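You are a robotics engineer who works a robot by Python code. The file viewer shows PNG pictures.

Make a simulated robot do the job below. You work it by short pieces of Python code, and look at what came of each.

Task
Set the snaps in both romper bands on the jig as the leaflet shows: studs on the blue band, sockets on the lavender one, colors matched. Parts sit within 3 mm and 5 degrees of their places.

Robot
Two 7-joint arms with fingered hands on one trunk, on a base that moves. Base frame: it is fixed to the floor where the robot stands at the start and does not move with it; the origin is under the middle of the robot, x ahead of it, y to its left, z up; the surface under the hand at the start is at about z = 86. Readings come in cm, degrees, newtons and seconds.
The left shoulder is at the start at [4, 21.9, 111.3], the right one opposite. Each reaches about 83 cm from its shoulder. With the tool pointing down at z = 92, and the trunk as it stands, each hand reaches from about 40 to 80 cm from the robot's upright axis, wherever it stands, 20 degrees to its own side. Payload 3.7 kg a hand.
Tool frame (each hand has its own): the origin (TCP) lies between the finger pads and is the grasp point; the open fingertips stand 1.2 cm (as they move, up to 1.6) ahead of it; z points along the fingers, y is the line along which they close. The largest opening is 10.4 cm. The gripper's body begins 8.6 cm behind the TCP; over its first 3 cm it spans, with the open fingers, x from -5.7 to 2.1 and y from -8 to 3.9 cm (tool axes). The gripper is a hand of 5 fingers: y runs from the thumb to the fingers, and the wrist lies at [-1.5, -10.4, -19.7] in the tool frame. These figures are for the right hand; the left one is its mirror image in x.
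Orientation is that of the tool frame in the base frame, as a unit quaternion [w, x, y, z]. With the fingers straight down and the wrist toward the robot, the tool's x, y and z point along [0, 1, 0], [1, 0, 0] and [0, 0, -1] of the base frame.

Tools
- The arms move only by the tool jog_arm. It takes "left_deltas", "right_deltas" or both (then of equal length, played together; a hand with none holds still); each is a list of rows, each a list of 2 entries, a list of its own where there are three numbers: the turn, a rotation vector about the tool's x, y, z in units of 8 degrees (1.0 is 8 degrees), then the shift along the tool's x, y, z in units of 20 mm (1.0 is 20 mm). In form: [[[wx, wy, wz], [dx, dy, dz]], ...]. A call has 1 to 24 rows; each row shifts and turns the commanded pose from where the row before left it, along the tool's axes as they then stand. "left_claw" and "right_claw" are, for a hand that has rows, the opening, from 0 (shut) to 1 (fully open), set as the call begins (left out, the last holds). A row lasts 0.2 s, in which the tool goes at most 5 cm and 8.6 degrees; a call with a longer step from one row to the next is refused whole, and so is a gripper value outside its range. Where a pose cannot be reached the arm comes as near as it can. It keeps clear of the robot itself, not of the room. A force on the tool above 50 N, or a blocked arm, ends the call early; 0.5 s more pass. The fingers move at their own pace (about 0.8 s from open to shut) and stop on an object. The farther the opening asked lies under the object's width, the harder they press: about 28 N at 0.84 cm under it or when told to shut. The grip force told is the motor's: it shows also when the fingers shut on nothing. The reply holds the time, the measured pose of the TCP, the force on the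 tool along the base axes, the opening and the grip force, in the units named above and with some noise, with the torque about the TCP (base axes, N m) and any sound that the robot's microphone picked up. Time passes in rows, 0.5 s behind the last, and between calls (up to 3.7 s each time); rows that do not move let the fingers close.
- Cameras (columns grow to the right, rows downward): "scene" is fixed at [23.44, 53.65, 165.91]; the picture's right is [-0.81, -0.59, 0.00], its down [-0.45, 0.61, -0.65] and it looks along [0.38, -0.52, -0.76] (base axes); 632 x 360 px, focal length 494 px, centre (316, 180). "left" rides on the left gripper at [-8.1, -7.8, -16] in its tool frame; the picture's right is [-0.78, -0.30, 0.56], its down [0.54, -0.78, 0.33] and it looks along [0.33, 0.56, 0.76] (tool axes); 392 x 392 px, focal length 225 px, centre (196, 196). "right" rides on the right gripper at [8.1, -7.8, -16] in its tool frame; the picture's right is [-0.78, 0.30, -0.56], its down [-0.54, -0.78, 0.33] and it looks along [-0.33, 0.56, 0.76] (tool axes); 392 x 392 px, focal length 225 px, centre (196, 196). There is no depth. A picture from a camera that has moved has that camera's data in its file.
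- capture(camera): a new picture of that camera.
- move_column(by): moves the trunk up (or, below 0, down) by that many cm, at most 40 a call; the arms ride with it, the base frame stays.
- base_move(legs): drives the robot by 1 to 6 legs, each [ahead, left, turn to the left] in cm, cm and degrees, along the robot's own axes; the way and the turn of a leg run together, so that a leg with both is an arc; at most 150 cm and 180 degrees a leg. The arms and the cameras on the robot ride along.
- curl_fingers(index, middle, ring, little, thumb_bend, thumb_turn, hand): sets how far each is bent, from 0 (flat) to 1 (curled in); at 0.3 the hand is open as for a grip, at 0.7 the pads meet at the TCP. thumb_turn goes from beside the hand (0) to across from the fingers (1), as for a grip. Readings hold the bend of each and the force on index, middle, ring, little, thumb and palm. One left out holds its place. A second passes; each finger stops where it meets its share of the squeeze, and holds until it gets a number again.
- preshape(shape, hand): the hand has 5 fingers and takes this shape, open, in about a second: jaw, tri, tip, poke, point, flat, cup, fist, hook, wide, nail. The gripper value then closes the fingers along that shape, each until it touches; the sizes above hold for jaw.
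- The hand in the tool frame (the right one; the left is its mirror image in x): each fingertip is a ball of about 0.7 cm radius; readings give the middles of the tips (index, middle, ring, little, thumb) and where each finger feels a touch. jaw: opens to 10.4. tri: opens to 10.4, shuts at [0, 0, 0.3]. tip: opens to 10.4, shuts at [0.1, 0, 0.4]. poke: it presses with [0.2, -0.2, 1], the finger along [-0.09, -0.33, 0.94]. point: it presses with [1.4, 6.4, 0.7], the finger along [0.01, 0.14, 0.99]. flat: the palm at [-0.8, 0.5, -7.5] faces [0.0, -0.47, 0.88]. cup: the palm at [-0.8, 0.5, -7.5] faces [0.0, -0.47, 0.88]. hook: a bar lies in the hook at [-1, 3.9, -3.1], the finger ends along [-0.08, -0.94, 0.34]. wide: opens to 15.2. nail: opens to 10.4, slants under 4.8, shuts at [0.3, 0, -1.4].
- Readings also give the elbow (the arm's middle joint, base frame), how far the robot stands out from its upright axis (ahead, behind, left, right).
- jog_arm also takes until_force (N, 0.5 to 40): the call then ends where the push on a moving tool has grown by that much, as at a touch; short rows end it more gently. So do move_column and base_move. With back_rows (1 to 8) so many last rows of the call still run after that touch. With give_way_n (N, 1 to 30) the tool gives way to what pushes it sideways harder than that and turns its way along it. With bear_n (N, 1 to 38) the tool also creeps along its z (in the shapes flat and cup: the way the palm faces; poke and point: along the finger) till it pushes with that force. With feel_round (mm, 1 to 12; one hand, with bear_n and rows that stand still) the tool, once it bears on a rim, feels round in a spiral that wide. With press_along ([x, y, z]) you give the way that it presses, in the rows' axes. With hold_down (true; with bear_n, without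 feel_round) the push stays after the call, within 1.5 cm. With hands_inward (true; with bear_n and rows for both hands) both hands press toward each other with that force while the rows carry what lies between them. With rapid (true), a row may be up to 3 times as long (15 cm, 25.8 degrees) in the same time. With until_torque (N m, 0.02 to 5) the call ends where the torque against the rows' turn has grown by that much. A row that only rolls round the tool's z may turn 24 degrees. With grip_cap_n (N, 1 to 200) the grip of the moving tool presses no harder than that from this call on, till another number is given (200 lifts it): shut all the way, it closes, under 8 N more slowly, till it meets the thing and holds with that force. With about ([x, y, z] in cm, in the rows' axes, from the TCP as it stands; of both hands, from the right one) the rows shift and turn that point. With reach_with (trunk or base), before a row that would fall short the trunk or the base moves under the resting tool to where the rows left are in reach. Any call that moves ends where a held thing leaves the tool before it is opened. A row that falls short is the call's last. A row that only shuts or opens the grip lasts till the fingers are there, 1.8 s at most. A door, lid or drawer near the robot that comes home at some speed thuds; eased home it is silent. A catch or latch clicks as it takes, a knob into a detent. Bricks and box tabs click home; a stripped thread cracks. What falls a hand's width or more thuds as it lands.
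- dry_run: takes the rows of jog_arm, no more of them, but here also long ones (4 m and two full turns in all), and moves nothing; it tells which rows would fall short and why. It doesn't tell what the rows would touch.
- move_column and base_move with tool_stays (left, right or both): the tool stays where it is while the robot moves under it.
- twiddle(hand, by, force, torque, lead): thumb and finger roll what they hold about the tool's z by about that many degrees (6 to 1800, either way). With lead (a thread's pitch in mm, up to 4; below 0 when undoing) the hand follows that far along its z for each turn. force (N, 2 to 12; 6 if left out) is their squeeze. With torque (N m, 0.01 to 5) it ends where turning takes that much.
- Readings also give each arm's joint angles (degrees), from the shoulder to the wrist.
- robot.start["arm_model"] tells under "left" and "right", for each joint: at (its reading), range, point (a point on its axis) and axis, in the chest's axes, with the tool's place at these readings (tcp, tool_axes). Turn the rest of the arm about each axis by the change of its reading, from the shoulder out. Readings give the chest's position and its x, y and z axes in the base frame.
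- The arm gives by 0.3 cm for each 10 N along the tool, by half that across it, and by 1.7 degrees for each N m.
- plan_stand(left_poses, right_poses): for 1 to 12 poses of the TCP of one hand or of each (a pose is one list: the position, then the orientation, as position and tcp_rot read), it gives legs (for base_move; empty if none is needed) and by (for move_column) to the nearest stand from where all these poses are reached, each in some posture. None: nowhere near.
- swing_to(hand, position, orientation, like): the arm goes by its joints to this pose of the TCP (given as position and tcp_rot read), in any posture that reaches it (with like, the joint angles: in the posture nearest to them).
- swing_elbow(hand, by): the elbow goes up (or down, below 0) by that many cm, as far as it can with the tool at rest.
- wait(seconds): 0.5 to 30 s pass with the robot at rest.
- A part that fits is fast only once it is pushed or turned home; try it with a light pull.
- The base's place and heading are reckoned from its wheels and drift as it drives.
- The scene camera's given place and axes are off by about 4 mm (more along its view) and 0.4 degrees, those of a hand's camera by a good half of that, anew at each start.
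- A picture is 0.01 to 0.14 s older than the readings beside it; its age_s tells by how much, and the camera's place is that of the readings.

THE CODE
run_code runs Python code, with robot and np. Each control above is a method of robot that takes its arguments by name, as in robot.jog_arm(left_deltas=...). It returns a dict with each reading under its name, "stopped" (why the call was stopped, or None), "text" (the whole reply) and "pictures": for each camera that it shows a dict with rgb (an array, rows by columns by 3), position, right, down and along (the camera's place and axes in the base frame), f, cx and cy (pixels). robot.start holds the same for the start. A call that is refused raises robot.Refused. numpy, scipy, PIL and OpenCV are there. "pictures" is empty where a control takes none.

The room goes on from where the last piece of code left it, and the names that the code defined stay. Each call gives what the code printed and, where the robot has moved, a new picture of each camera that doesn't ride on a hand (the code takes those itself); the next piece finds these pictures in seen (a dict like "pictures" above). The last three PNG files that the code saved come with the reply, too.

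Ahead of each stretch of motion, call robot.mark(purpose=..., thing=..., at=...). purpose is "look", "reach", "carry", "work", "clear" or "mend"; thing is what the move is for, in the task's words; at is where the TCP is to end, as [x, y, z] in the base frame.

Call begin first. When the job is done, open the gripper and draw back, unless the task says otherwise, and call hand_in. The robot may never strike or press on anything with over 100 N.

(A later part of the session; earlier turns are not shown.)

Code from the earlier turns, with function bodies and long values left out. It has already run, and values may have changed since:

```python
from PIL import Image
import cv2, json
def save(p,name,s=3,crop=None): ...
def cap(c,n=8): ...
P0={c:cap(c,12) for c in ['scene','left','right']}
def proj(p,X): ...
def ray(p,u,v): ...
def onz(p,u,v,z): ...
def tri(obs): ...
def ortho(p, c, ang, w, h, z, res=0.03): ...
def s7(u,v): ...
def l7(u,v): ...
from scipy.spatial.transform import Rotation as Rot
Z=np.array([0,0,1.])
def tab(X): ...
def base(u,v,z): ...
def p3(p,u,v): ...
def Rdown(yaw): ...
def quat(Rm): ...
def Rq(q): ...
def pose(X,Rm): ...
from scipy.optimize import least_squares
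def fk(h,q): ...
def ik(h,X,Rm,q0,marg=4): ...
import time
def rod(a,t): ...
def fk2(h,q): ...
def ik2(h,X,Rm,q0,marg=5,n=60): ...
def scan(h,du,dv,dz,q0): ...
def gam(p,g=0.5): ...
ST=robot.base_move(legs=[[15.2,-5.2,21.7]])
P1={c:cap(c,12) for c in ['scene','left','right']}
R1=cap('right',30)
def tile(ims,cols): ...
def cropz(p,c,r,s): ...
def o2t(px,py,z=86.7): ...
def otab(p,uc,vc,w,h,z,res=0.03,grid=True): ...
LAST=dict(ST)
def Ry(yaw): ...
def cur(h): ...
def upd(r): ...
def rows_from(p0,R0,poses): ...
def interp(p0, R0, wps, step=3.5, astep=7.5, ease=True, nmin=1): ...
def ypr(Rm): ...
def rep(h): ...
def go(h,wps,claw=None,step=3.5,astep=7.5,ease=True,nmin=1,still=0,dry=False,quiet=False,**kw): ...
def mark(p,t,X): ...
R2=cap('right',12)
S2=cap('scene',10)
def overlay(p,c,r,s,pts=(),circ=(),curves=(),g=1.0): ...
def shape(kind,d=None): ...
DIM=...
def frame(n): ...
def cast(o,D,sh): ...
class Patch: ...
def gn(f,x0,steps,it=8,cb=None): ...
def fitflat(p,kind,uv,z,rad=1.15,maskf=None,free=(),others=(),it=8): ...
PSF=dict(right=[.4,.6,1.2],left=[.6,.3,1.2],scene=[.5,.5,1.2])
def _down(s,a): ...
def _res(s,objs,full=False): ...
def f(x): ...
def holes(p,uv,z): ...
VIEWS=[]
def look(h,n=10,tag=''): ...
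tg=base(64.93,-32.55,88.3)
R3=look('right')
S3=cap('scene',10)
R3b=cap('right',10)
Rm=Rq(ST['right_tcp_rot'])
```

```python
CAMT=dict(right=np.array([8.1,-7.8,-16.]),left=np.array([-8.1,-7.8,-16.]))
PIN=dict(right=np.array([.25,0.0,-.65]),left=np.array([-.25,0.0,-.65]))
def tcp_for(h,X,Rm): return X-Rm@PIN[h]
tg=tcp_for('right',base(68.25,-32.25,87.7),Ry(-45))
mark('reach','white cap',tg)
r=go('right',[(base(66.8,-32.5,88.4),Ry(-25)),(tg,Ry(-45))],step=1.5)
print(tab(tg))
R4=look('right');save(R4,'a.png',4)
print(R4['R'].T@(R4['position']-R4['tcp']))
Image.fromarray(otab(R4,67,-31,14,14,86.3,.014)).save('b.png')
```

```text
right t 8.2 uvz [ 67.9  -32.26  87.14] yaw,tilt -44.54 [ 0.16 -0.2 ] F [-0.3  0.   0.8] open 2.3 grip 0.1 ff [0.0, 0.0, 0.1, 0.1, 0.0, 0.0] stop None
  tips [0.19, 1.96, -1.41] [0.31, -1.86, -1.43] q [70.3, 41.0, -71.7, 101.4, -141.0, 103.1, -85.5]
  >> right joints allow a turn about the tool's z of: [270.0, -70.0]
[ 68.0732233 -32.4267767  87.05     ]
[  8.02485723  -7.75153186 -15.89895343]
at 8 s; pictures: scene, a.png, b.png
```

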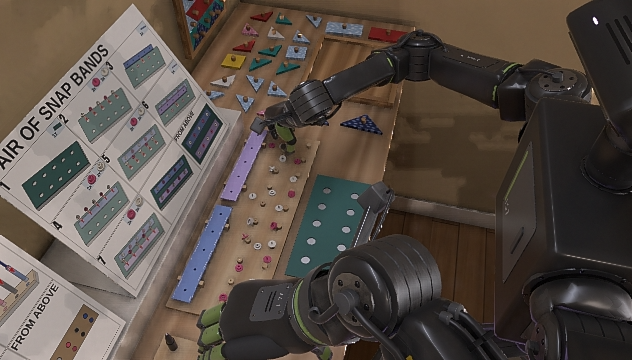

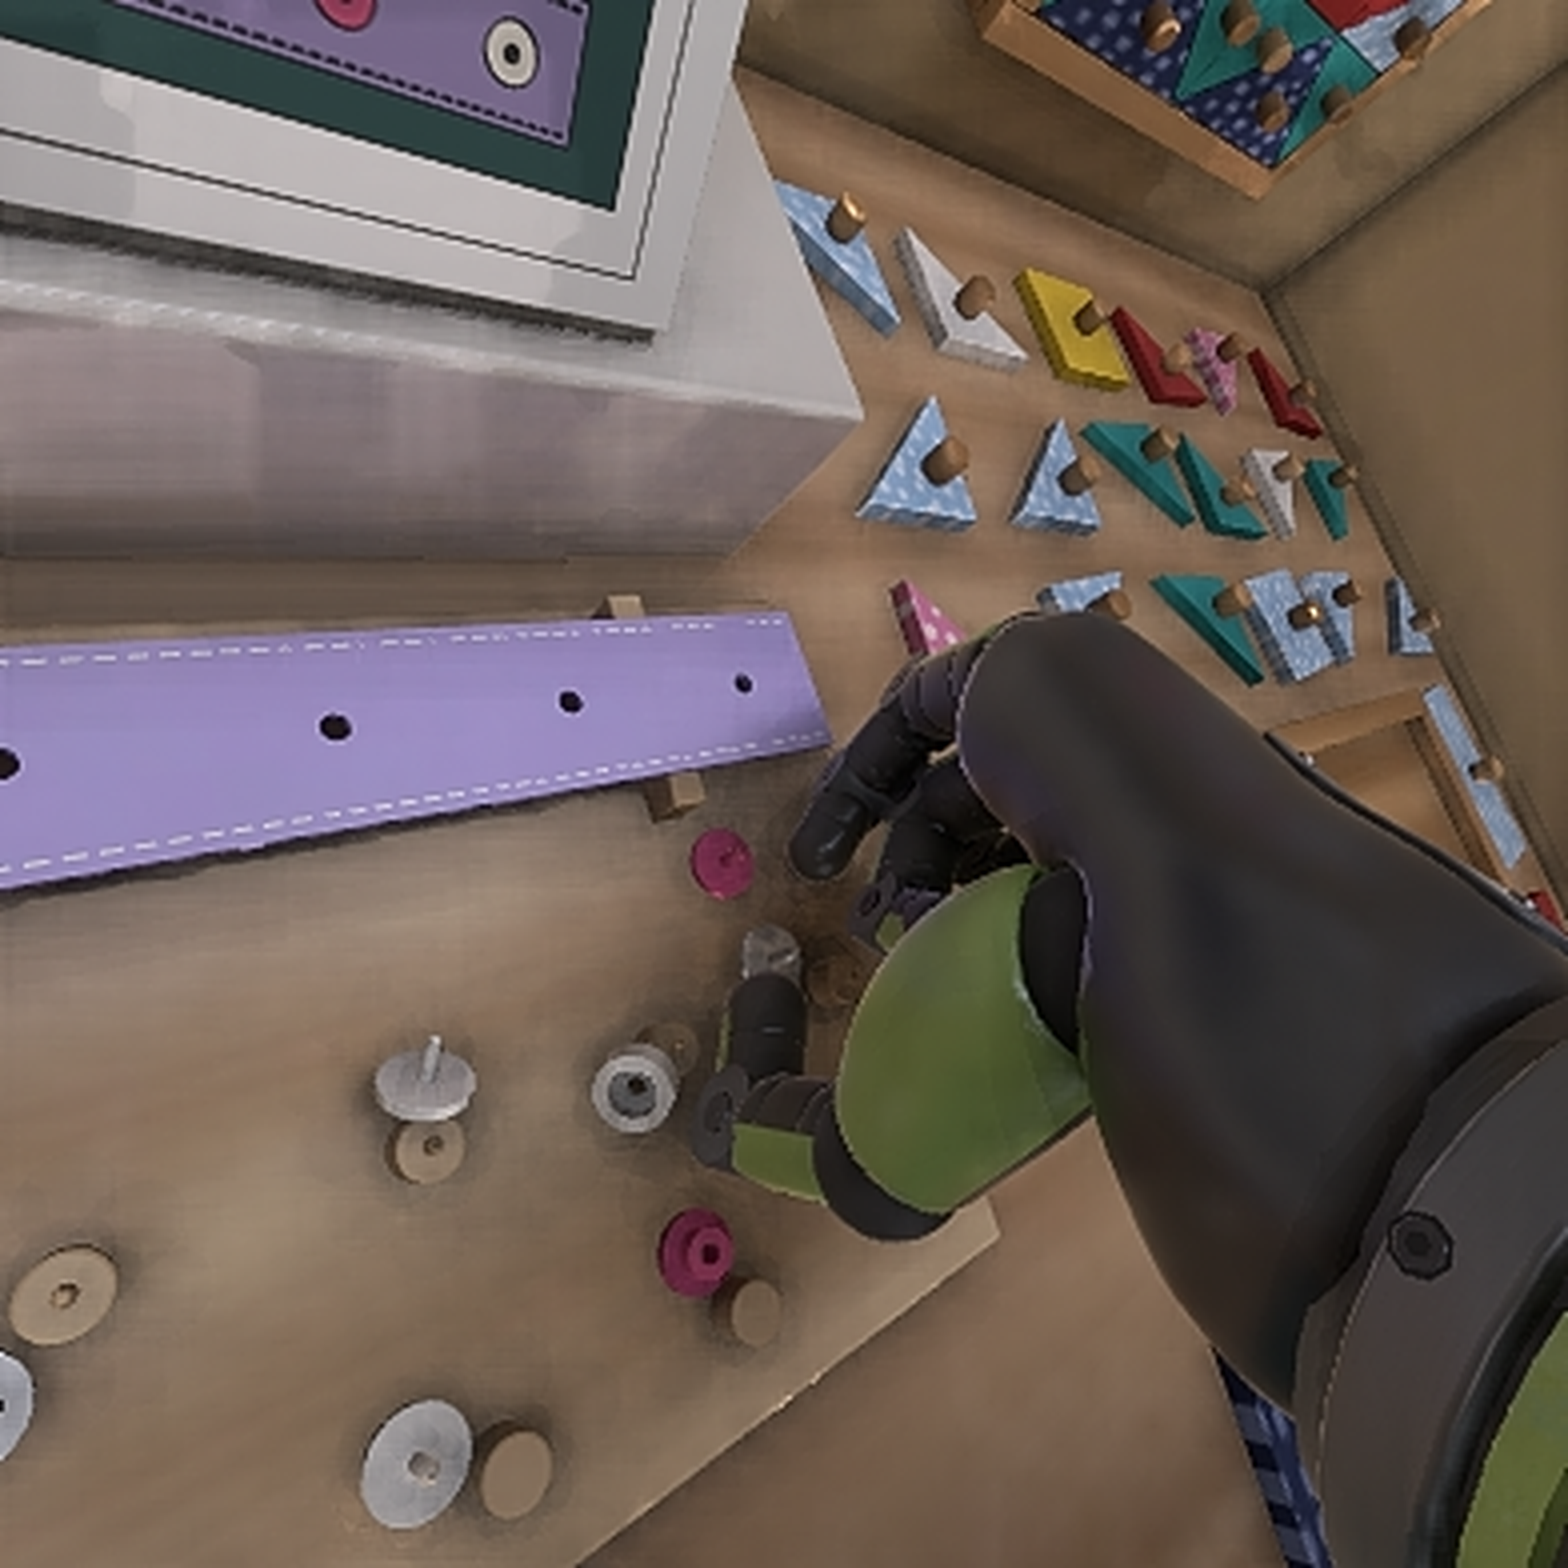

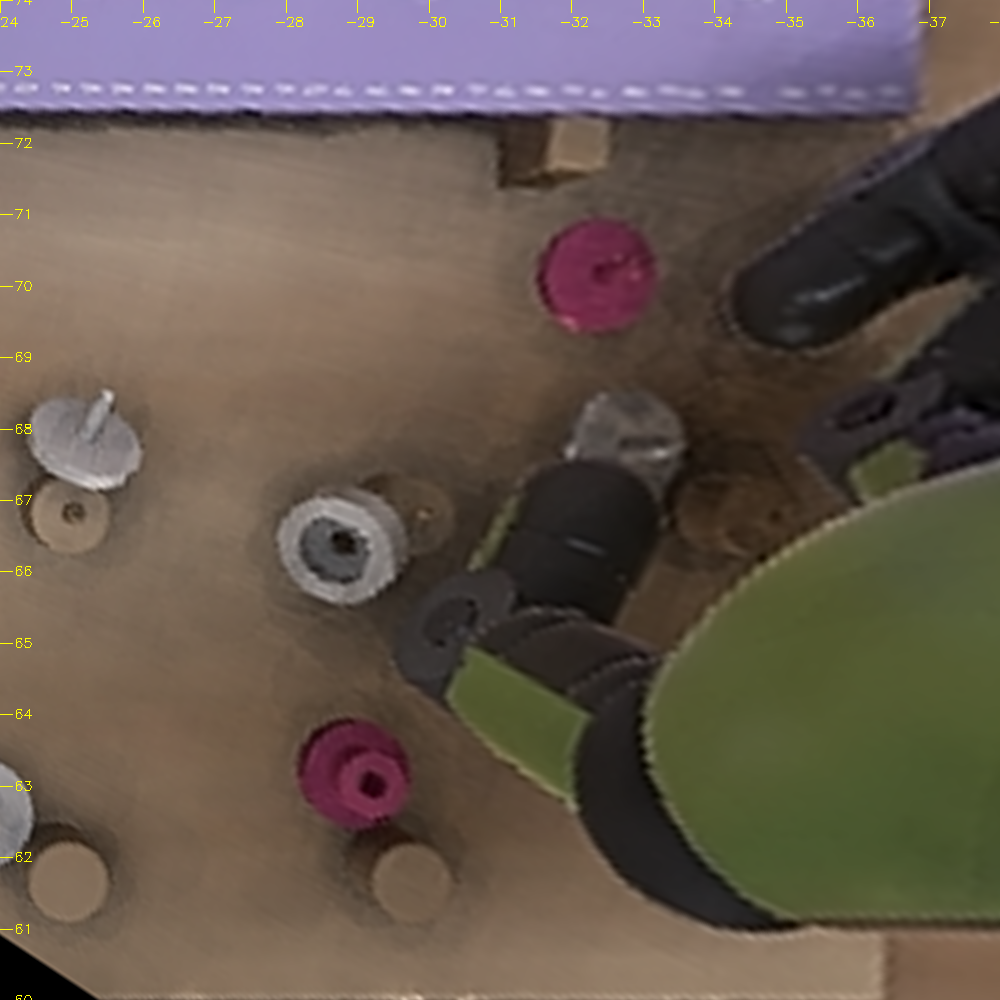

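```python
from matplotlib.path import Path as _P
```

```text
Traceback (most recent call last):
  File "code20", line 2, in <module>
    from matplotlib.path import Path as _P
ModuleNotFoundError: No module named 'matplotlib'
at 8 s; pictures: none, as the robot has not moved
```

```python
DIM['peg']=dict(r=.53,h=.62);DIM['pinpeg']=dict(r=.52,h=.62,rp=.11,hp=.9)
_shape=shape
def shape(kind,d=None):
    if kind=='pinpeg':
        d={**DIM[kind],**(d or {})};return [('d',d['h'],0,d['r']),('c',d['r'],0,d['h']),('c',d['rp'],d['h'],d['hp']),('d',d['hp'],0,d['rp'])]
    return _shape(kind,d)
LM={}
for i in range(5):
    LM['L%d'%i]=['hole',np.array([74.12-.04*i,-16.14-4.25*i,87.8])]
    LM['B%d'%i]=['hole',np.array([74.3-.04*i,6.75-4.25*i,87.8])]
    LM['F%d'%i]=['pocket',np.array([55.25,-4.5-4.25*i,87.7])]
    LM['N%d'%i]=['pocket',np.array([49.25,-4.5-4.25*i,87.7])]
for i in range(10):
    LM['p%d'%i]=['peg',np.array([62.25,7.3-4.555*i,86.3])]
    LM['q%d'%i]=['pinpeg',np.array([67.24,7.35-4.555*i,86.3])]
for k,kind,uv in [('c6','cap',(70.03,-16.88)),('c10','cap',(70.32,-31.89)),('c19','cap',(63.05,-23.39)),('c17','cap',(63.8,-15.25)),('s7','stud',(66.28,-18.78)),('s20','stud',(63.5,-28.55)),('c13','cap',(62.3,-3.2)),('s14','stud',(64.95,-5.5)),('s12','stud',(63.45,2.0)),('s3','stud',(66.7,-.2)),('k1','socket',(67.35,6.05)),('k11','socket',(63.75,5.85))]:
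    LM[k]=[kind,np.array([*uv,86.3])]
SKIP={'p3','p4','p6','q3','q4','q7','q8'}
REFZ=dict(hole=0,pocket=-.1,peg=.6,pinpeg=.6,cap=.17,stud=.4,socket=.4)
RAD=dict(hole=.6,pocket=1.25,peg=.8,pinpeg=.8,cap=1.0,stud=.95,socket=.95)
HP_nail=np.array([(1568,985),(1400,840),(1260,730),(1095,595),(1000,605),(900,650),(780,850),(790,890),(720,980),(680,1110),(690,1180),(820,1215),(890,1255),(960,1230),(1090,1130),(1150,1270),(1290,1410),(1320,1568),(1568,1568)])/4
HP_jaw=np.array([(1568,985),(1400,840),(1260,730),(1095,595),(1000,605),(870,650),(780,710),(790,790),(840,800),(830,950),(790,1060),(680,1130),(605,1240),(630,1300),(700,1290),(900,1200),(1090,1130),(1150,1270),(1290,1410),(1320,1568),(1568,1568)])/4
def visible(p,X,m=9):
    c=proj(p,X);Hh,W=p['rgb'].shape[:2]
    if (X-p['position'])@p['along']<3 or c[0]<m or c[1]<m or c[0]>W-m or c[1]>Hh-m: return False
    if p['cam']=='scene': return True
    poly=HP_jaw if p.get('jaw') else HP_nail
    if p['cam']=='left': c=np.array([392-c[0],c[1]])
    return cv2.pointPolygonTest(poly.astype(np.float32),(float(c[0]),float(c[1])),True)<-m
def detect(p,shift=(0,0),keys=None,show=None):
    ob={};ims=[]
    for k,(kind,X) in LM.items():
        if k in SKIP or (keys is not None and not keys(k)):continue
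        X0=X+np.array([*shift,0])
        if not visible(p,base(*X0),6 if p['cam']=='scene' else 10):continue
        x,e,v=fitflat(p,kind,X0[:2],X0[2],rad=RAD[kind],it=6)
        if np.linalg.norm(x-X0[:2])>.45: continue
        ob[k]=(proj(p,base(x[0],x[1],X[2]+REFZ[kind])),e,x-X0[:2])
    return ob
R0_=dict(P0['right'],cam='right',jaw=1);L0_=dict(P0['left'],cam='left',jaw=1);R1_=dict(R1,cam='right',jaw=1);L1_=dict(P1['left'],cam='left',jaw=1)
t0=time.time()
BAV=[]
for nm,p,sh in [('R0',R0_,(.05,.2)),('L0',L0_,(.1,0)),('R1',R1_,(-.27,.1)),('L1',L1_,(0,0)),('R2',R2,(0,0)),('R3',R3,(.2,.1)),('R4',R4,(-.25,-.45))]:
    p['ob']=detect(p,sh);p['nm']=nm;BAV.append(p)
    print(nm,' '.join('%s(%.2f %.2f|%d)'%(k,*v[2],v[1]) for k,v in p['ob'].items()))
print(time.time()-t0)
```

```text
R0 L0(-0.09 0.01|3) L1(-0.05 0.04|4) L2(-0.10 0.07|3) L3(-0.05 0.08|3) F3(0.01 -0.16|6) L4(-0.01 0.11|4) F4(0.02 -0.10|6) N4(0.21 -0.04|6) p5(0.13 0.07|5) q5(0.01 0.00|6) q6(-0.01 0.01|6) p7(0.11 0.10|6) p8(0.08 0.09|5) p9(0.03 0.11|4) q9(-0.12 0.05|5) c6(-0.06 -0.03|5) c10(0.13 0.06|6) c19(0.03 0.02|6) c17(0.01 -0.03|6) s7(0.00 0.01|7) s20(0.03 -0.01|6)
L0 L0(0.04 0.04|5) B0(-0.05 -0.25|4) F0(0.20 -0.09|6) N0(0.42 -0.07|6) L1(0.10 0.04|5) B1(-0.02 -0.19|5) F1(0.20 0.01|5) N1(0.40 0.03|6) L2(0.14 0.06|6) B2(-0.06 -0.15|5) F2(0.16 0.08|5) N2(0.40 0.08|5) L3(0.14 0.09|5) B3(0.06 -0.14|5) F3(0.15 0.14|5) L4(0.25 0.10|5) B4(0.05 -0.06|5) F4(0.13 0.23|4) p0(-0.24 -0.20|7) q0(0.29 -0.23|4) p1(-0.31 0.01|8) q1(0.30 -0.18|6) p2(-0.08 0.12|7) q2(0.30 -0.19|7) p5(0.40 -0.07|5) q5(0.19 -0.13|4) q6(0.21 -0.12|8) p7(0.36 -0.04|5) p8(0.37 -0.05|4) p9(0.35 -0.02|4) q9(0.21 -0.08|5) c6(0.17 -0.17|5) c10(0.38 -0.10|5) c19(0.32 -0.13|7) c17(0.23 -0.16|7) s7(0.23 -0.09|8) s20(-0.11 0.12|8) s14(0.08 0.13|9) s12(-0.03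 -0.02|9) s3(-0.04 0.03|8) k1(0.15 -0.14|8) k11(0.41 -0.18|7)
R1 L0(-0.01 -0.03|3) L1(0.00 -0.01|4) L2(0.02 0.04|4) B3(0.02 -0.13|3) B4(0.03 -0.10|3) p5(0.11 0.00|4) q5(0.04 -0.09|5) q6(-0.01 -0.07|6) p7(0.09 0.03|4) p8(0.06 0.04|4) p9(0.03 0.07|5) q9(-0.11 0.02|6) c6(-0.06 -0.11|5) c19(0.03 -0.01|7) c17(0.04 -0.09|7) s7(0.05 -0.03|7) s20(0.10 -0.04|5)
L1 B0(-0.09 -0.31|5) B1(0.02 -0.00|4) B2(0.16 -0.06|6) B3(0.18 0.01|6) B4(0.13 0.02|5) p1(0.39 -0.04|5) q1(-0.09 -0.18|5) p2(-0.06 -0.36|5) q2(0.24 -0.03|6) s12(0.03 0.00|9) s3(0.03 -0.20|6) k1(-0.09 0.02|6) k11(0.04 -0.08|7)
R2 L0(0.00 -0.01|3) L1(0.00 -0.01|4) L2(-0.01 -0.01|4) L3(-0.00 -0.01|4) L4(0.00 -0.00|4) q6(0.02 0.01|6) p7(0.07 0.05|5) p8(0.04 0.01|5) p9(0.00 -0.02|4) q9(-0.10 -0.08|4) c6(-0.00 -0.01|5) c10(0.00 -0.00|6) c19(0.00 -0.00|7) s7(0.02 0.01|7) s20(0.03 -0.08|6)
R3 L0(0.01 0.06|4) L1(0.02 0.02|3) L2(0.02 0.01|4) L3(0.01 -0.01|3) q6(0.04 0.06|7) p7(0.04 0.07|6) p8(0.01 -0.01|5) c6(0.02 0.07|5) c10(0.14 -0.11|5) c19(-0.02 0.02|7) s7(0.01 0.06|7) s20(-0.00 -0.09|6)
R4 L2(0.03 0.19|4) L3(0.04 0.16|4) L4(0.04 0.15|4) q6(-0.05 0.06|7) p7(-0.10 0.13|6) p8(-0.11 0.15|5) c10(0.07 0.05|5) c19(-0.09 0.17|8) s20(-0.04 0.12|6)
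14.632972955703735
at 8 s; pictures: none, as the robot has not moved
```

```python
def camR(p):
    M=np.stack([p['right'],p['down'],p['along']],1);u_,s_,vt=np.linalg.svd(M);return u_@vt
def withpose(p,C,M):
    q=dict(p);q['position']=C;q['right'],q['down'],q['along']=M[:,0],M[:,1],M[:,2];return q
def rv(w): return Rot.from_rotvec(np.radians(w)).as_matrix()
def zgroup(k):
    return {'L':'band','B':'band','F':'jig','N':'jig'}.get(k[0],'board')
def BA(views,sv=.1,sr=.08,verbose=True):
    keys=sorted({k for p in views for k in p['ob']});G=['band','jig','board']
    z0={g:[LM[k][1][2] for k in LM if zgroup(k)==g][0] for g in G}
    nv=len(views)
    def unpack(x):
        mt={'right':x[0:6],'left':x[6:12]};odo=x[12:15];zz=dict(zip(G,x[15:18]));pv=x[18:18+6*nv].reshape(nv,6);lm=x[18+6*nv:].reshape(-1,2)
        return mt,odo,zz,pv,lm
    def poses(x):
        mt,odo,zz,pv,lm=unpack(x);o=[]
        for p,d in zip(views,pv):
            M=camR(p);m=mt[p['cam']];C=p['position']+M@m[:3]+d[:3];M=rv(d[3:])@M@rv(m[3:])
            if p['nm'] in('R0','L0'): Q=rv([0,0,odo[2]]);C=Q@C+np.r_[odo[:2],0];M=Q@M
            o.append(withpose(p,C,M))
        return o
    def f(x):
        mt,odo,zz,pv,lm=unpack(x);r=[]
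        XX={k:base(*lm[i],zz[zgroup(k)]+REFZ[LM[k][0]]) for i,k in enumerate(keys)}
        for q in poses(x):
            ks=list(q['ob']);w=np.array([1/.12 if LM[k][0] in('hole','pocket') else 1/.25 for k in ks])
            if q['cam']=='left':w=w*.6
            e=(proj(q,np.array([XX[k] for k in ks]))-np.array([q['ob'][k][0] for k in ks]))*w[:,None]
            n=np.linalg.norm(e,axis=1,keepdims=True)+1e-9;r.append((e*np.sqrt(4*np.log1p(n**2/4))/n).ravel())
        s=np.array([[3 if p['nm'] in('R1','L1') else 1] for p in views])
        r+=[x[0:3]/.25,x[3:6]/.3,x[6:9]/.25,x[9:12]/.3,odo/np.array([.5,.5,.4]),(pv/np.array([sv]*3+[sr]*3)/s).ravel()]
        return np.concatenate(r)
    x0=np.r_[np.zeros(15),[z0[g] for g in G],np.zeros(6*nv),np.array([LM[k][1][:2] for k in keys]).ravel()]
    s=least_squares(f,x0,max_nfev=40);mt,odo,zz,pv,lm=unpack(s.x)
    sd=np.sqrt(np.diag(np.linalg.pinv(s.jac.T@s.jac)))
    if verbose:
        print('cost',s.cost*2,len(s.fun));print('mount',{k:v.round(2) for k,v in mt.items()},sd[:12].round(2));print('odo',odo.round(2),zz,sd[15:18].round(2))
        for p,d in zip(views,pv):print(p['nm'],tab(d[:3]).round(2),tab(d[3:]).round(2))
    return mt,{k:np.r_[lm[i],zz[zgroup(k)]] for i,k in enumerate(keys)},poses(s.x)
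t0=time.time();MT,LMn,QV=BA(BAV);print(time.time()-t0)
for k,v in LMn.items():print(k,v.round(2),end='; ')
```

```text
cost 123.00183610194485 315
mount {'right': array([-0.17,  0.1 , -0.1 , -0.08,  0.17, -0.02]), 'left': array([ 0.12,  0.08, -0.19,  0.01, -0.  ,  0.17])} [0.16 0.14 0.17 0.16 0.15 0.17 0.2  0.19 0.19 0.19 0.17 0.18]
odo [ 0.07 -0.12 -0.07] {'band': np.float64(88.0785200815291), 'jig': np.float64(87.5488872065517), 'board': np.float64(86.76132683617527)} [0.24 0.24 0.24]
R0 [ 0.04 -0.02 -0.04] [ 0.01 -0.   -0.03]
L0 [-0.04  0.01  0.01] [0.01 0.   0.02]
R1 [ 0.1  -0.15 -0.05] [-0.04 -0.02  0.02]
L1 [ 0.07 -0.13 -0.02] [ 0.   -0.02 -0.28]
R2 [ 0.04  0.04 -0.  ] [-0.01 -0.01  0.02]
R3 [-0.09 -0.08  0.  ] [-0.01  0.01 -0.02]
R4 [0.03 0.08 0.03] [0.01 0.   0.03]
6.32201075553894
B0 [73.83  6.13 88.08]; B1 [73.86  2.16 88.08]; B2 [73.88 -2.09 88.08]; B3 [73.82 -6.26 88.08]; B4 [ 73.77 -10.44  88.08]; F0 [55.35 -4.83 87.55]; F1 [55.33 -9.   87.55]; F2 [ 55.27 -13.19  87.55]; F3 [ 55.22 -17.38  87.55]; F4 [ 55.21 -21.57  87.55]; L0 [ 73.72 -16.21  88.08]; L1 [ 73.69 -20.4   88.08]; L2 [ 73.66 -24.57  88.08]; L3 [ 73.62 -28.77  88.08]; L4 [ 73.59 -32.95  88.08]; N0 [49.54 -4.79 87.55]; N1 [49.5  -8.96 87.55]; N2 [ 49.5  -13.17  87.55]; N4 [ 49.39 -21.49  87.55]; c10 [ 70.02 -31.73  86.76]; c17 [ 63.55 -15.36  86.76]; c19 [ 62.8  -23.34  86.76]; c6 [ 69.61 -16.99  86.76]; k1 [66.89  5.78 86.76]; k11 [63.46  5.52 86.76]; p0 [61.61  6.91 86.76]; p1 [62.19  2.53 86.76]; p2 [61.72 -1.86 86.76]; p5 [ 62.11 -15.48  86.76]; p7 [ 62.07 -24.45  86.76]; p8 [ 62.03 -28.94  86.76]; p9 [ 62.   -33.43  86.76]; q0 [67.07  6.92 86.76]; q1 [66.74  2.4  86.76]; q2 [67.   -1.99 86.76]; q5 [ 66.94 -15.52  86.76]; q6 [ 66.91 -20.    86.76]; q9 [ 66.78 -33.45  86.76]; s12 [63.03  1.83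 86.76]; s14 [64.54 -5.44 86.76]; s20 [ 63.26 -28.45  86.76]; s3 [66.23 -0.53 86.76]; s7 [ 65.97 -18.83  86.76];
at 8 s; pictures: none, as the robot has not moved
```

```python
def gridfit(pref,pitch,keys):
    idx=np.array([int(k[1:]) for k in keys]);P_=np.array([LMn[k][:2] for k in keys]);a=np.polyfit(idx,P_,1);return a
for pref,keys in [('L',['L0','L1','L2','L3','L4']),('B',['B1','B2','B3','B4']),('F',['F0','F1','F2','F3','F4']),('N',['N0','N1','N2','N4']),('p',['p5','p7','p8','p9']),('q',['q5','q6','q9'])]:
    a=gridfit(pref,0,keys);print(pref,a.round(3).tolist())
    for k in LM:
        if k[0]==pref: LM[k][1]=np.r_[a[0]*int(k[1:])+a[1],LMn[keys[0]][2]]
for k in LMn:
    if k[0] in 'csk': LM[k][1]=LMn[k]
for i in range(10):
    LM['p%d'%i][1][:2]=np.array([62.11,-15.48])+(i-5)*np.array([-.03,-4.49]);LM['q%d'%i][1][:2]=np.array([66.94,-15.52])+(i-5)*np.array([-.03,-4.49])
# camera in tool frame (nominal from the start readings' axes)
CM={'right':np.stack([[-.7757,.2960,-.5574],[-.5343,-.7770,.3320],[-.3341,.5565,.7607]],1),'left':np.stack([[-.7757,-.2960,.5574],[.5343,-.7770,.3320],[.3341,.5565,.7607]],1)}
for h in CM:
    u_,s_,vt=np.linalg.svd(CM[h]);CM[h]=u_@vt
def corrected(p):
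    M=camR(p);m=MT[p['cam']];return withpose(p,p['position']+M@m[:3],M@rv(m[3:]))
def toolpose(q):
    h=q['cam'];m=MT[h];M0=camR(q)@rv(m[3:]).T;C0=q['position']-M0@m[:3];Rt=M0@CM[h].T;return C0-Rt@CAMT[h],Rt
def pnp(q0,ob,sv=.15,sr=.08):
    ks=list(ob);XX=np.array([base(*LM[k][1][:2],LM[k][1][2]+REFZ[LM[k][0]]) for k in ks]);O=np.array([ob[k][0] for k in ks])
    w=np.array([1/.12 if LM[k][0] in('hole','pocket') else 1/.25 for k in ks]);M=camR(q0)
    mk=lambda x:withpose(q0,q0['position']+x[:3],rv(x[3:])@M)
    def f(x):
        e=(proj(mk(x),XX)-O)*w[:,None];n=np.linalg.norm(e,axis=1,keepdims=True)+1e-9
        return np.r_[(e*np.sqrt(4*np.log1p(n**2/4))/n).ravel(),x[:3]/sv,x[3:]/sr]
    x=least_squares(f,np.zeros(6)).x;q=mk(x)
    return q,x,dict(zip(ks,np.linalg.norm(proj(q,XX)-O,axis=1).round(2)))
def localize(p,keys=None,verbose=True):
    q0=corrected(p);ob=detect(q0,keys=keys)
    if len(ob)<2: print('few landmarks',list(ob));return q0
    q,x,e=pnp(q0,ob);p['ob']=ob;q['ob']=ob;p.setdefault('nm','v%.0f'%p['t'])
    if verbose: print('loc',tab(x[:3]).round(2),tab(x[3:]).round(2),{k:float(v) for k,v in e.items()})
    return q
def handmask(thr=60):
    def m(s):
        g=s.im.max(-1);d=(g<thr)&((s.im.max(-1)-s.im.min(-1))<14)
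        return ~cv2.dilate(d.astype(np.uint8),np.ones((3,3),np.uint8)).astype(bool)
    return m
Q4=localize(R4);T4,Rt4=toolpose(Q4);print(tab(T4),ypr(Rt4),tab(R4['tcp']),ypr(R4['R']))
Q3=localize(R3);x,e,v=fitflat(Q3,'cap',(67.75,-32.1),86.76,rad=.95);print(x,e)
print('cap in tool',Rt4.T@(base(*x,86.76)-T4))
def circle(X,n,r,k=40):
    F=frame(n);a=np.linspace(0,2*np.pi,k);return X+r*(np.cos(a)[:,None]*F[:,0]+np.sin(a)[:,None]*F[:,1])
tips=[T4+Rt4@R4['tips'][i] for i in (0,4)]
Image.fromarray(overlay(Q4,(197,232),40,14,circ=[(t,.7,(255,255,0)) for t in tips],curves=[(circle(base(*x,86.93),Z,.77),(0,255,0))],g=.6)).save('a.png')
```

```text
L [[-0.032, -4.187], [73.723, -16.207]]
B [[-0.034, -4.198], [73.916, 6.34]]
F [[-0.039, -4.187], [55.355, -4.819]]
N [[-0.037, -4.178], [49.549, -4.79]]
p [[-0.028, -4.487], [62.251, 6.955]]
q [[-0.04, -4.481], [67.14, 6.881]]
loc [ 0.07  0.05 -0.03] [-0.03  0.03 -0.01] {'L2': 0.17, 'L3': 0.08, 'L4': 0.13, 'q6': 0.29, 'p7': 0.12, 'p8': 0.2, 'c10': 0.5, 'c19': 0.24, 's20': 0.93}
[ 67.95458267 -32.24853389  86.97146542] (np.float64(-44.47), array([ 0.11, -0.02])) [ 67.90285881 -32.26327735  87.14      ] (np.float64(-44.54), array([ 0.16, -0.2 ]))
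loc [-0.11 -0.08 -0.  ] [-0.02 -0.03 -0.02] {'L0': 0.08, 'L1': 0.11, 'L2': 0.04, 'L3': 0.04, 'q6': 0.15, 'p7': 0.47, 'p8': 0.21, 'c6': 0.15, 'c10': 0.11, 'c19': 0.04, 's7': 0.07, 's20': 0.32}
[ 67.71517468 -32.10099592] 7.7744447227089575
cap in tool [-0.06267785 -0.27455016  0.21093828]
at 8 s; pictures: a.png
```

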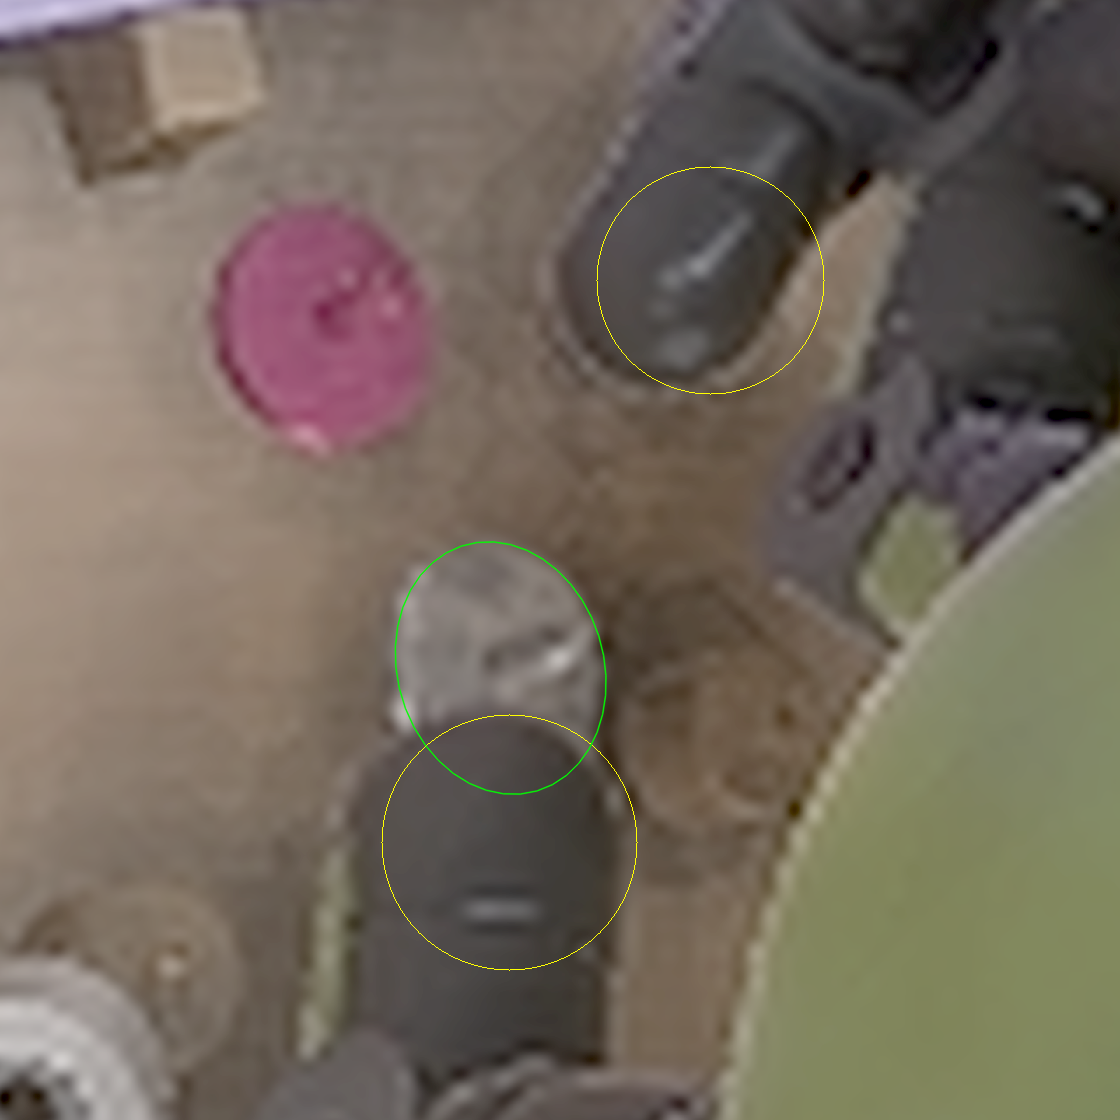

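```python
def rel(h,ds,claw=None,still=0,ws=None,quiet=False,**kw):
    # ds: shifts in the tool frame (cm), one per row
    rows=[[[0,0,0] if ws is None else [float(a)/8 for a in ws[i]],[float(a)/2 for a in d]] for i,d in enumerate(ds)]+[[[0,0,0],[0,0,0]]]*still
    a={h+'_deltas':rows}
    if claw is not None:a[h+'_claw']=float(claw)
    r=upd(robot.jog_arm(**a,**kw))
    if not quiet: rep(h)
    return r
mark('reach','white cap',tcp_for('right',base(67.7,-32.1,86.76),Ry(-45)))
r=rel('right',[(-.42,-.3,.0)],still=4,bear_n=3)
R5=look('right');Q5=localize(R5);T5,Rt5=toolpose(Q5);print(tab(T5),ypr(Rt5))
x=np.array([67.715,-32.1])
print('cap in tool',Rt5.T@(base(*x,86.76)-T5))
tips=[T5+Rt5@R5['tips'][i] for i in (0,4)]
Image.fromarray(overlay(Q5,(197,232),40,14,circ=[(t,.7,(255,255,0)) for t in tips],curves=[(circle(base(*x,86.93),Z,.77),(0,255,0))],g=.6)).save('a.png')
print(r['text'])
```

```text
right t 9.7 uvz [ 67.51 -32.13  86.5 ] yaw,tilt -44.38 [0.11 0.02] F [ 0.7  0.5 -0.2] open 2.3 grip 0.0 ff [0.0, 0.0, 0.0, 0.1, 0.0, 0.1] stop None
  tips [0.19, 1.96, -1.41] [0.31, -1.86, -1.43] q [69.5, 41.6, -72.0, 102.4, -141.4, 102.7, -84.8]
  >> right joints allow a turn about the tool's z of: [270.0, -70.0]
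loc [ 0.06  0.06 -0.07] [-0.    0.06  0.03] {'L2': 0.11, 'L3': 0.09, 'L4': 0.07, 'q6': 0.3, 'p7': 0.2, 'p8': 0.21, 'c10': 0.93, 'c19': 0.28, 's20': 0.94}
[ 67.51593113 -32.33496104  86.34547313] (np.float64(-44.39), array([ 0.02, -0.17]))
cap in tool [ 0.30637701 -0.02116289 -0.41515406]
t: 9.7
left_position: [40.79, 38.8, 113.38]
left_tcp_rot: [0.0, 0.561, 0.828, -0.002]
left_wrist_force: [0.8, -0.4, 0.2]
left_mean force: [0.12, 0.12, 0.02]
left_moment: [0.02, -0.01, -0.03]
left_opening: 10.35
left_finger_force: 0.0
left_shape: jaw
left_bend: [0.3, 0.3, 0.3, 0.3, 0.3, 0.97]
left_finger forces: [0.0, 0.1, 0.0, 0.1, 0.0, 0.0]
left_fingertips: [[-0.6, 5.8, 0.31], [1.13, 5.85, 0.38], [2.78, 5.97, 0.02], [4.36, 5.69, -1.88], [0.03, -5.92, 0.25]]
left_joint angles: [-0.1, 118.8, 32.7, 121.6, 105.9, -71.9, 45.8]
left_elbow: [3.17, 45.33, 127.75]
right_position: [74.61, -4.89, 86.5]
right_tcp_rot: [0.0, 0.832, 0.554, 0.001]
right_wrist_force: [0.5, 0.7, -0.2]
right_mean force: [-0.14, 0.19, -0.13]
right_moment: [-0.05, -0.01, -0.03]
right_opening: 2.3
right_finger_force: 0.0
right_shape: nail
right_bend: [0.72, 0.93, 0.95, 0.96, 0.5, 1.0]
right_finger forces: [0.0, 0.0, 0.0, 0.1, 0.0, 0.1]
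right_fingertips: [[0.19, 1.96, -1.41], [-0.9, -0.41, -4.7], [-2.49, -0.74, -5.55], [-3.6, -0.82, -6.16], [0.31, -1.86, -1.43]]
right_joint angles: [69.5, 41.6, -72.0, 102.4, -141.4, 102.7, -84.8]
right_elbow: [57.02, -30.66, 103.01]
right joints allow a turn about the tool's z of: [270.0, -70.0]
trunk travel left (down, up): [-35.0, 12.1]
robot x, y, heading: [15.97, -1.89, 21.8]
stands out: [58.6, 37.4, 57.1, 48.8]
chest position: [16.09, -2.08, 111.22]
chest axes: [[0.9299, 0.3677, -0.0012], [-0.3677, 0.9299, -0.0005], [0.001, 0.001, 1.0]]
at 10 s; pictures: scene, a.png
```

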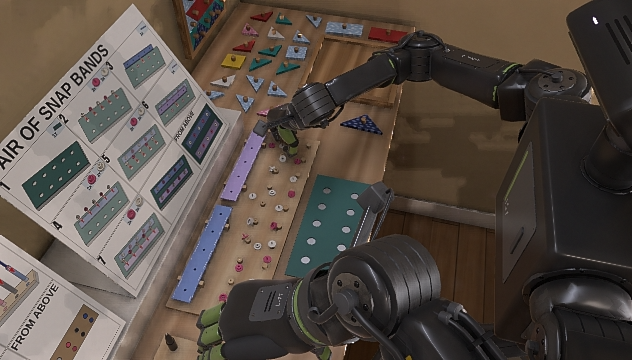

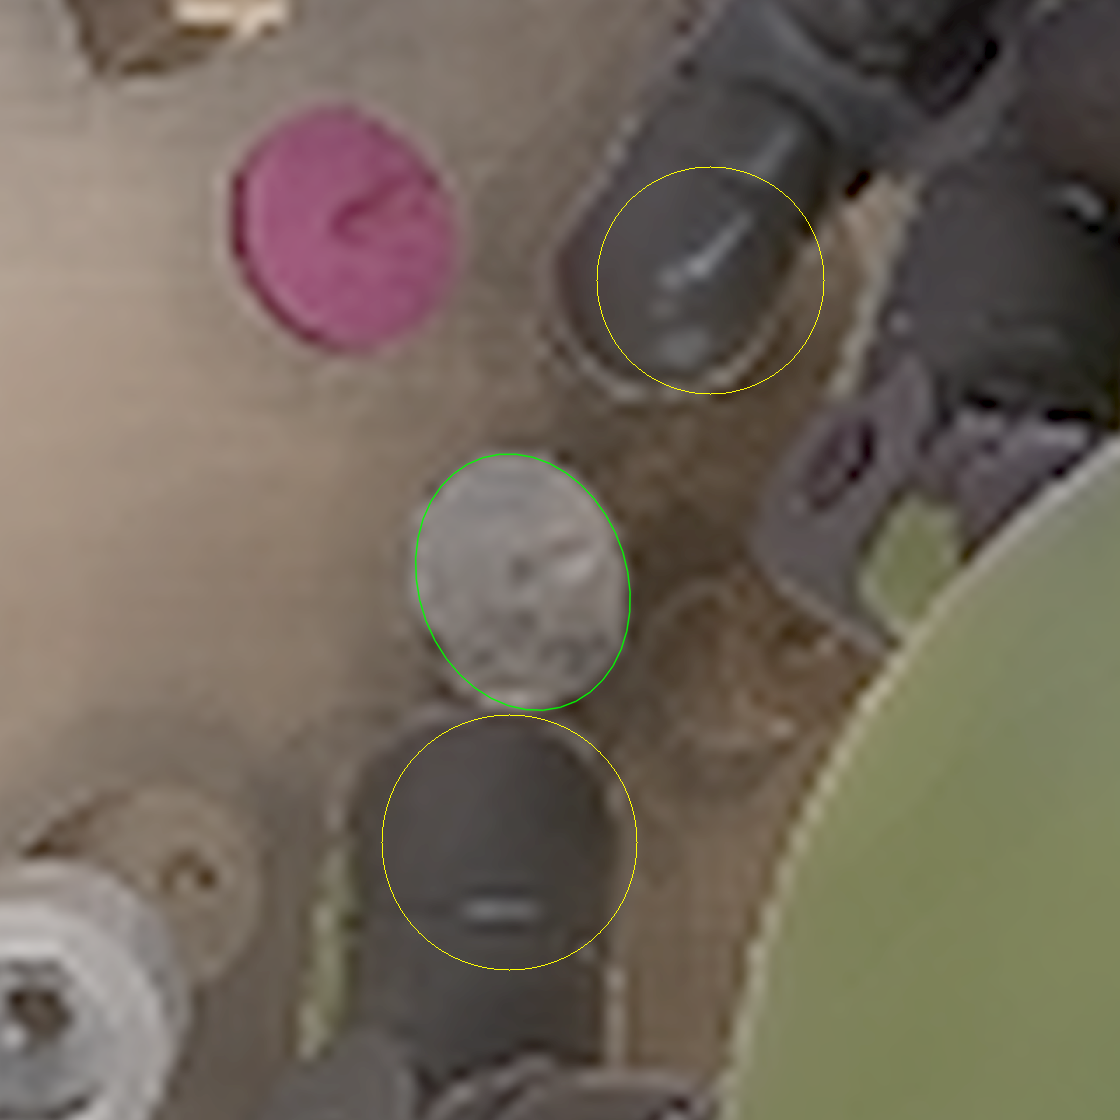

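```python
r=rel('right',[(-.06,0,.0)],still=4,bear_n=3)
print(r['right_mean force'])
R6=look('right');Q6=localize(R6);T6,Rt6=toolpose(Q6);print(tab(T6),ypr(Rt6))
print('cap in tool',Rt6.T@(base(*x,86.76)-T6))
tips=[T6+Rt6@R6['tips'][i] for i in (0,4)]
Image.fromarray(overlay(Q6,(197,232),40,14,circ=[(t,.7,(255,255,0)) for t in tips],curves=[(circle(base(*x,86.93),Z,.77),(0,255,0))],g=.6)).save('a.png')
```

```text
right t 10.9 uvz [ 67.43 -32.27  86.2 ] yaw,tilt -44.54 [ 0.25 -0.06] F [-0.3 -1.4  3.7] open 2.29 grip 0.0 ff [1.8, 0.1, 0.1, 0.1, 1.3, 0.0] stop None
  tips [0.19, 1.96, -1.41] [0.18, -1.92, -1.46] q [69.1, 41.7, -72.2, 102.4, -141.8, 102.2, -84.5]
  >> right_touch: [[0.62, 1.41, -0.68], -, -, -, [0.13, -1.97, -0.66]]
  >> right joints allow a turn about the tool's z of: [270.0, -70.0]
[-0.09, -0.48, 1.47]
loc [0.05 0.09 0.05] [0.02 0.05 0.06] {'L2': 0.1, 'L3': 0.11, 'L4': 0.11, 'p7': 0.1, 'p8': 0.27, 'c10': 0.27, 'c19': 0.54, 's20': 0.98}
[ 67.48780977 -32.39363864  86.01589615] (np.float64(-44.44), array([ 0.23, -0.14]))
cap in tool [ 0.36952035 -0.04002837 -0.74389652]
at 11 s; pictures: scene, a.png
```

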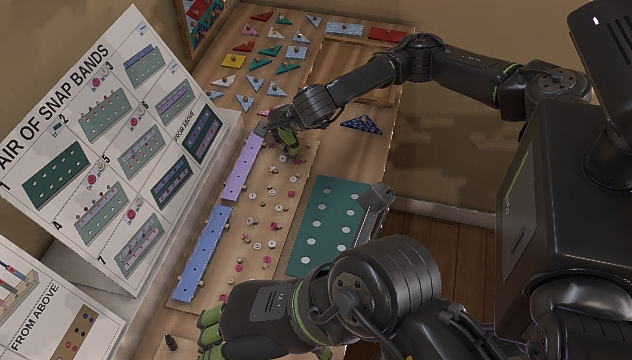

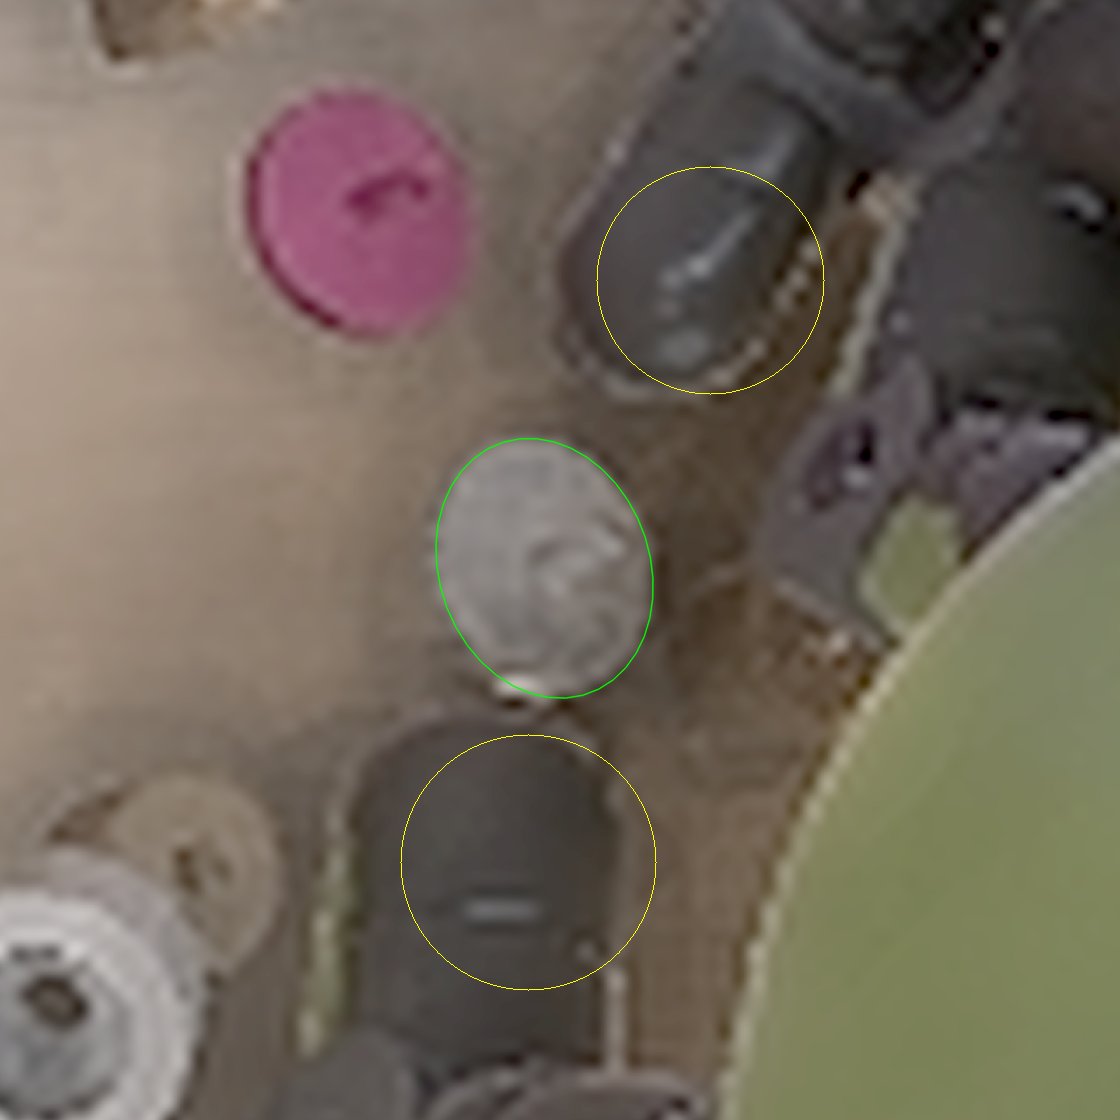

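```python
r=rel('right',[],still=6,claw=0,grip_cap_n=5,bear_n=3)
R7=look('right');T7,Rt7=toolpose(corrected(R7))
def handview(p,s=14,r=40,g=.6,**k):
    return overlay(p,(197,232) if p['cam']=='right' else (195,232),r,s,g=g,**k)
Image.fromarray(handview(R7)).save('a.png')
```

```text
right t 12.6 uvz [ 67.4  -32.23  86.22] yaw,tilt -44.38 [0.22 0.05] F [1.2 0.5 2.1] open 1.01 grip 4.7 ff [4.4, 0.0, 0.0, 0.1, 6.1, 0.1] stop None
  tips [0.39, 1.08, -1.39] [0.17, -1.38, -1.53] q [69.1, 41.7, -72.2, 102.4, -141.7, 102.3, -84.5]
  >> right_touch: [[0.04, 0.55, -0.89], -, -, -, [0.11, -0.91, -0.99]]
  >> right joints allow a turn about the tool's z of: [270.0, -70.0]
at 13 s; pictures: scene, a.png
```

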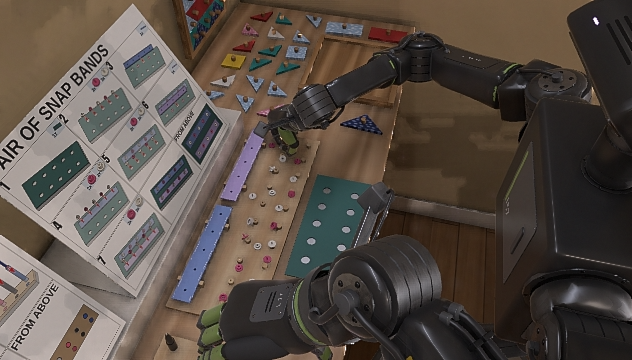

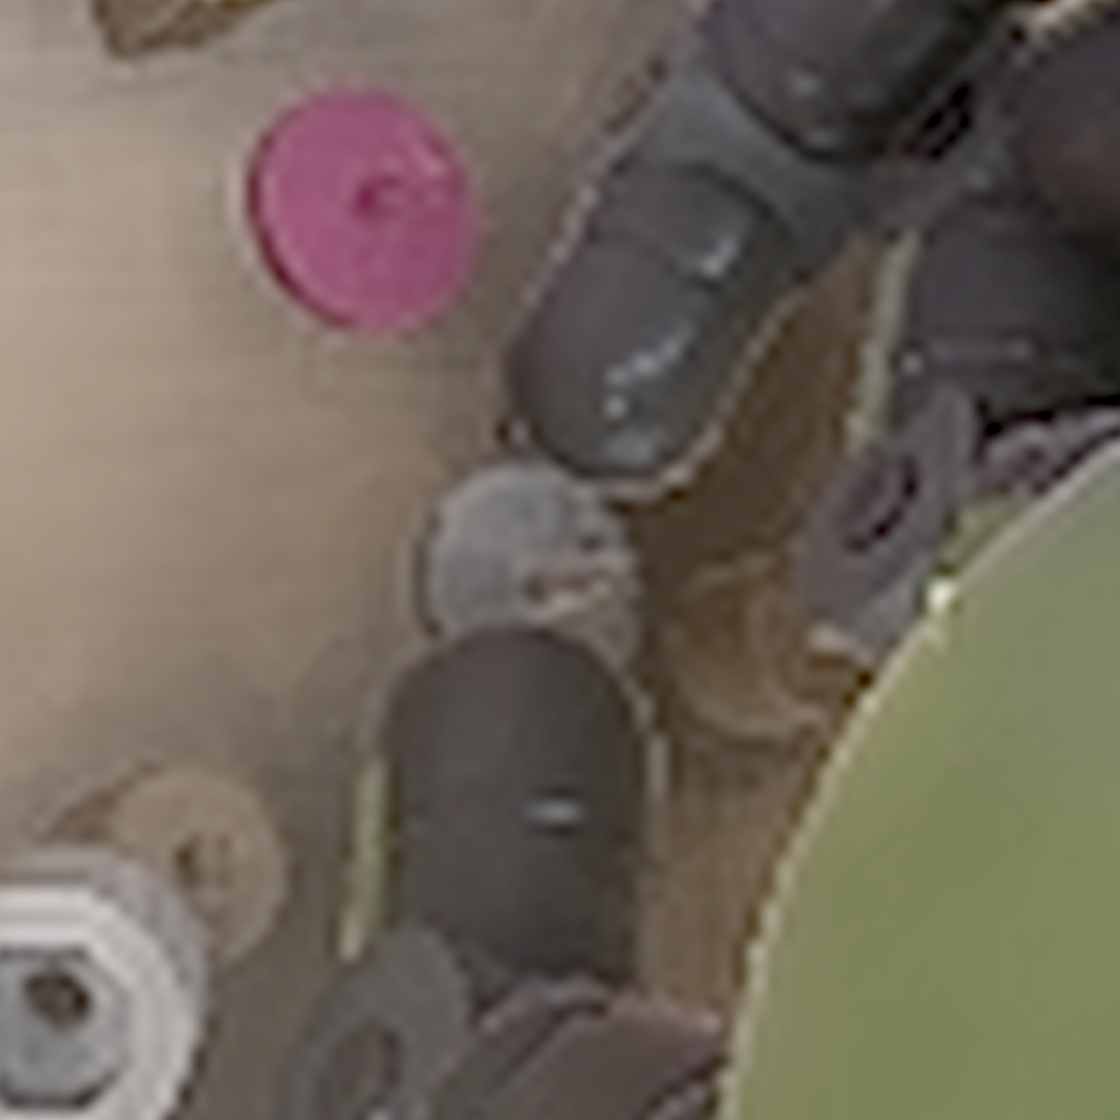

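```python
PIN['right']=np.array([.35,-.15,-.74])
p,Rm=cur('right')
F4=base(*LM['F4'][1]);tg=tcp_for('right',F4+Z*1.0,Ry(-45))+Z*.15
mark('carry','white cap',tg)
poses=[(p+Z*.8,Rm),(p+Z*1.6,Rm)]+interp(p+Z*1.6,Rm,[(p+Z*3.2+(tg-p)*np.array([.15,.15,0]),Rm),(tg+Z*1.6+(p-tg)*np.array([.1,.1,0]),Ry(-45)),(tg,Ry(-45))],step=3)
def play(h,poses,claw=None,still=0,quiet=False,**kw):
    p0,R0=cur(h);rows=rows_from(p0,R0,poses)+[[[0,0,0],[0,0,0]]]*still;a={h+'_deltas':rows}
    if claw is not None:a[h+'_claw']=float(claw)
    r=upd(robot.jog_arm(**a,**kw))
    if not quiet: rep(h)
    return r
r=play('right',poses)
R8=look('right');save(R8,'a.png',4);Q8=localize(R8);T8,Rt8=toolpose(Q8);print(tab(T8),ypr(Rt8),tab(tg))
Image.fromarray(handview(R8)).save('b.png')
```

```text
right t 15.3 uvz [ 55.05 -21.95  87.76] yaw,tilt -44.96 [ 0.27 -0.18] F [-0.1 -0.1 -1.4] open 1.0 grip 4.5 ff [4.5, 0.0, 0.1, 0.0, 6.1, 0.0] stop None
  tips [0.26, 1.18, -1.42] [0.31, -1.49, -1.49] q [98.0, 29.9, -107.2, 124.3, -116.1, 103.5, -41.4]
  >> right_touch: [[0.09, 0.62, -0.92], -, -, -, [0.18, -0.81, -0.85]]
  >> right joints allow a turn about the tool's z of: [250.0, -100.0]
loc [-0.03 -0.12  0.02] [0.03 0.06 0.02] {'L0': 0.12, 'L1': 0.07, 'L2': 0.04, 'F2': 0.7, 'N2': 0.07, 'L3': 0.1, 'F3': 0.61, 'N3': 0.28, 'L4': 0.13, 'p5': 0.59, 'q5': 0.27, 'q6': 0.27, 'p7': 0.46, 'q9': 0.26, 'c6': 0.17, 'c10': 0.29, 'c19': 0.15, 'c17': 0.23, 's7': 0.52, 's20': 0.28}
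[ 55.08986702 -22.11089864  87.65999295] (np.float64(-44.85), array([ 0.11, -0.07])) [ 55.05592925 -21.91910845  87.95888721]
at 15 s; pictures: scene, a.png, b.png
```

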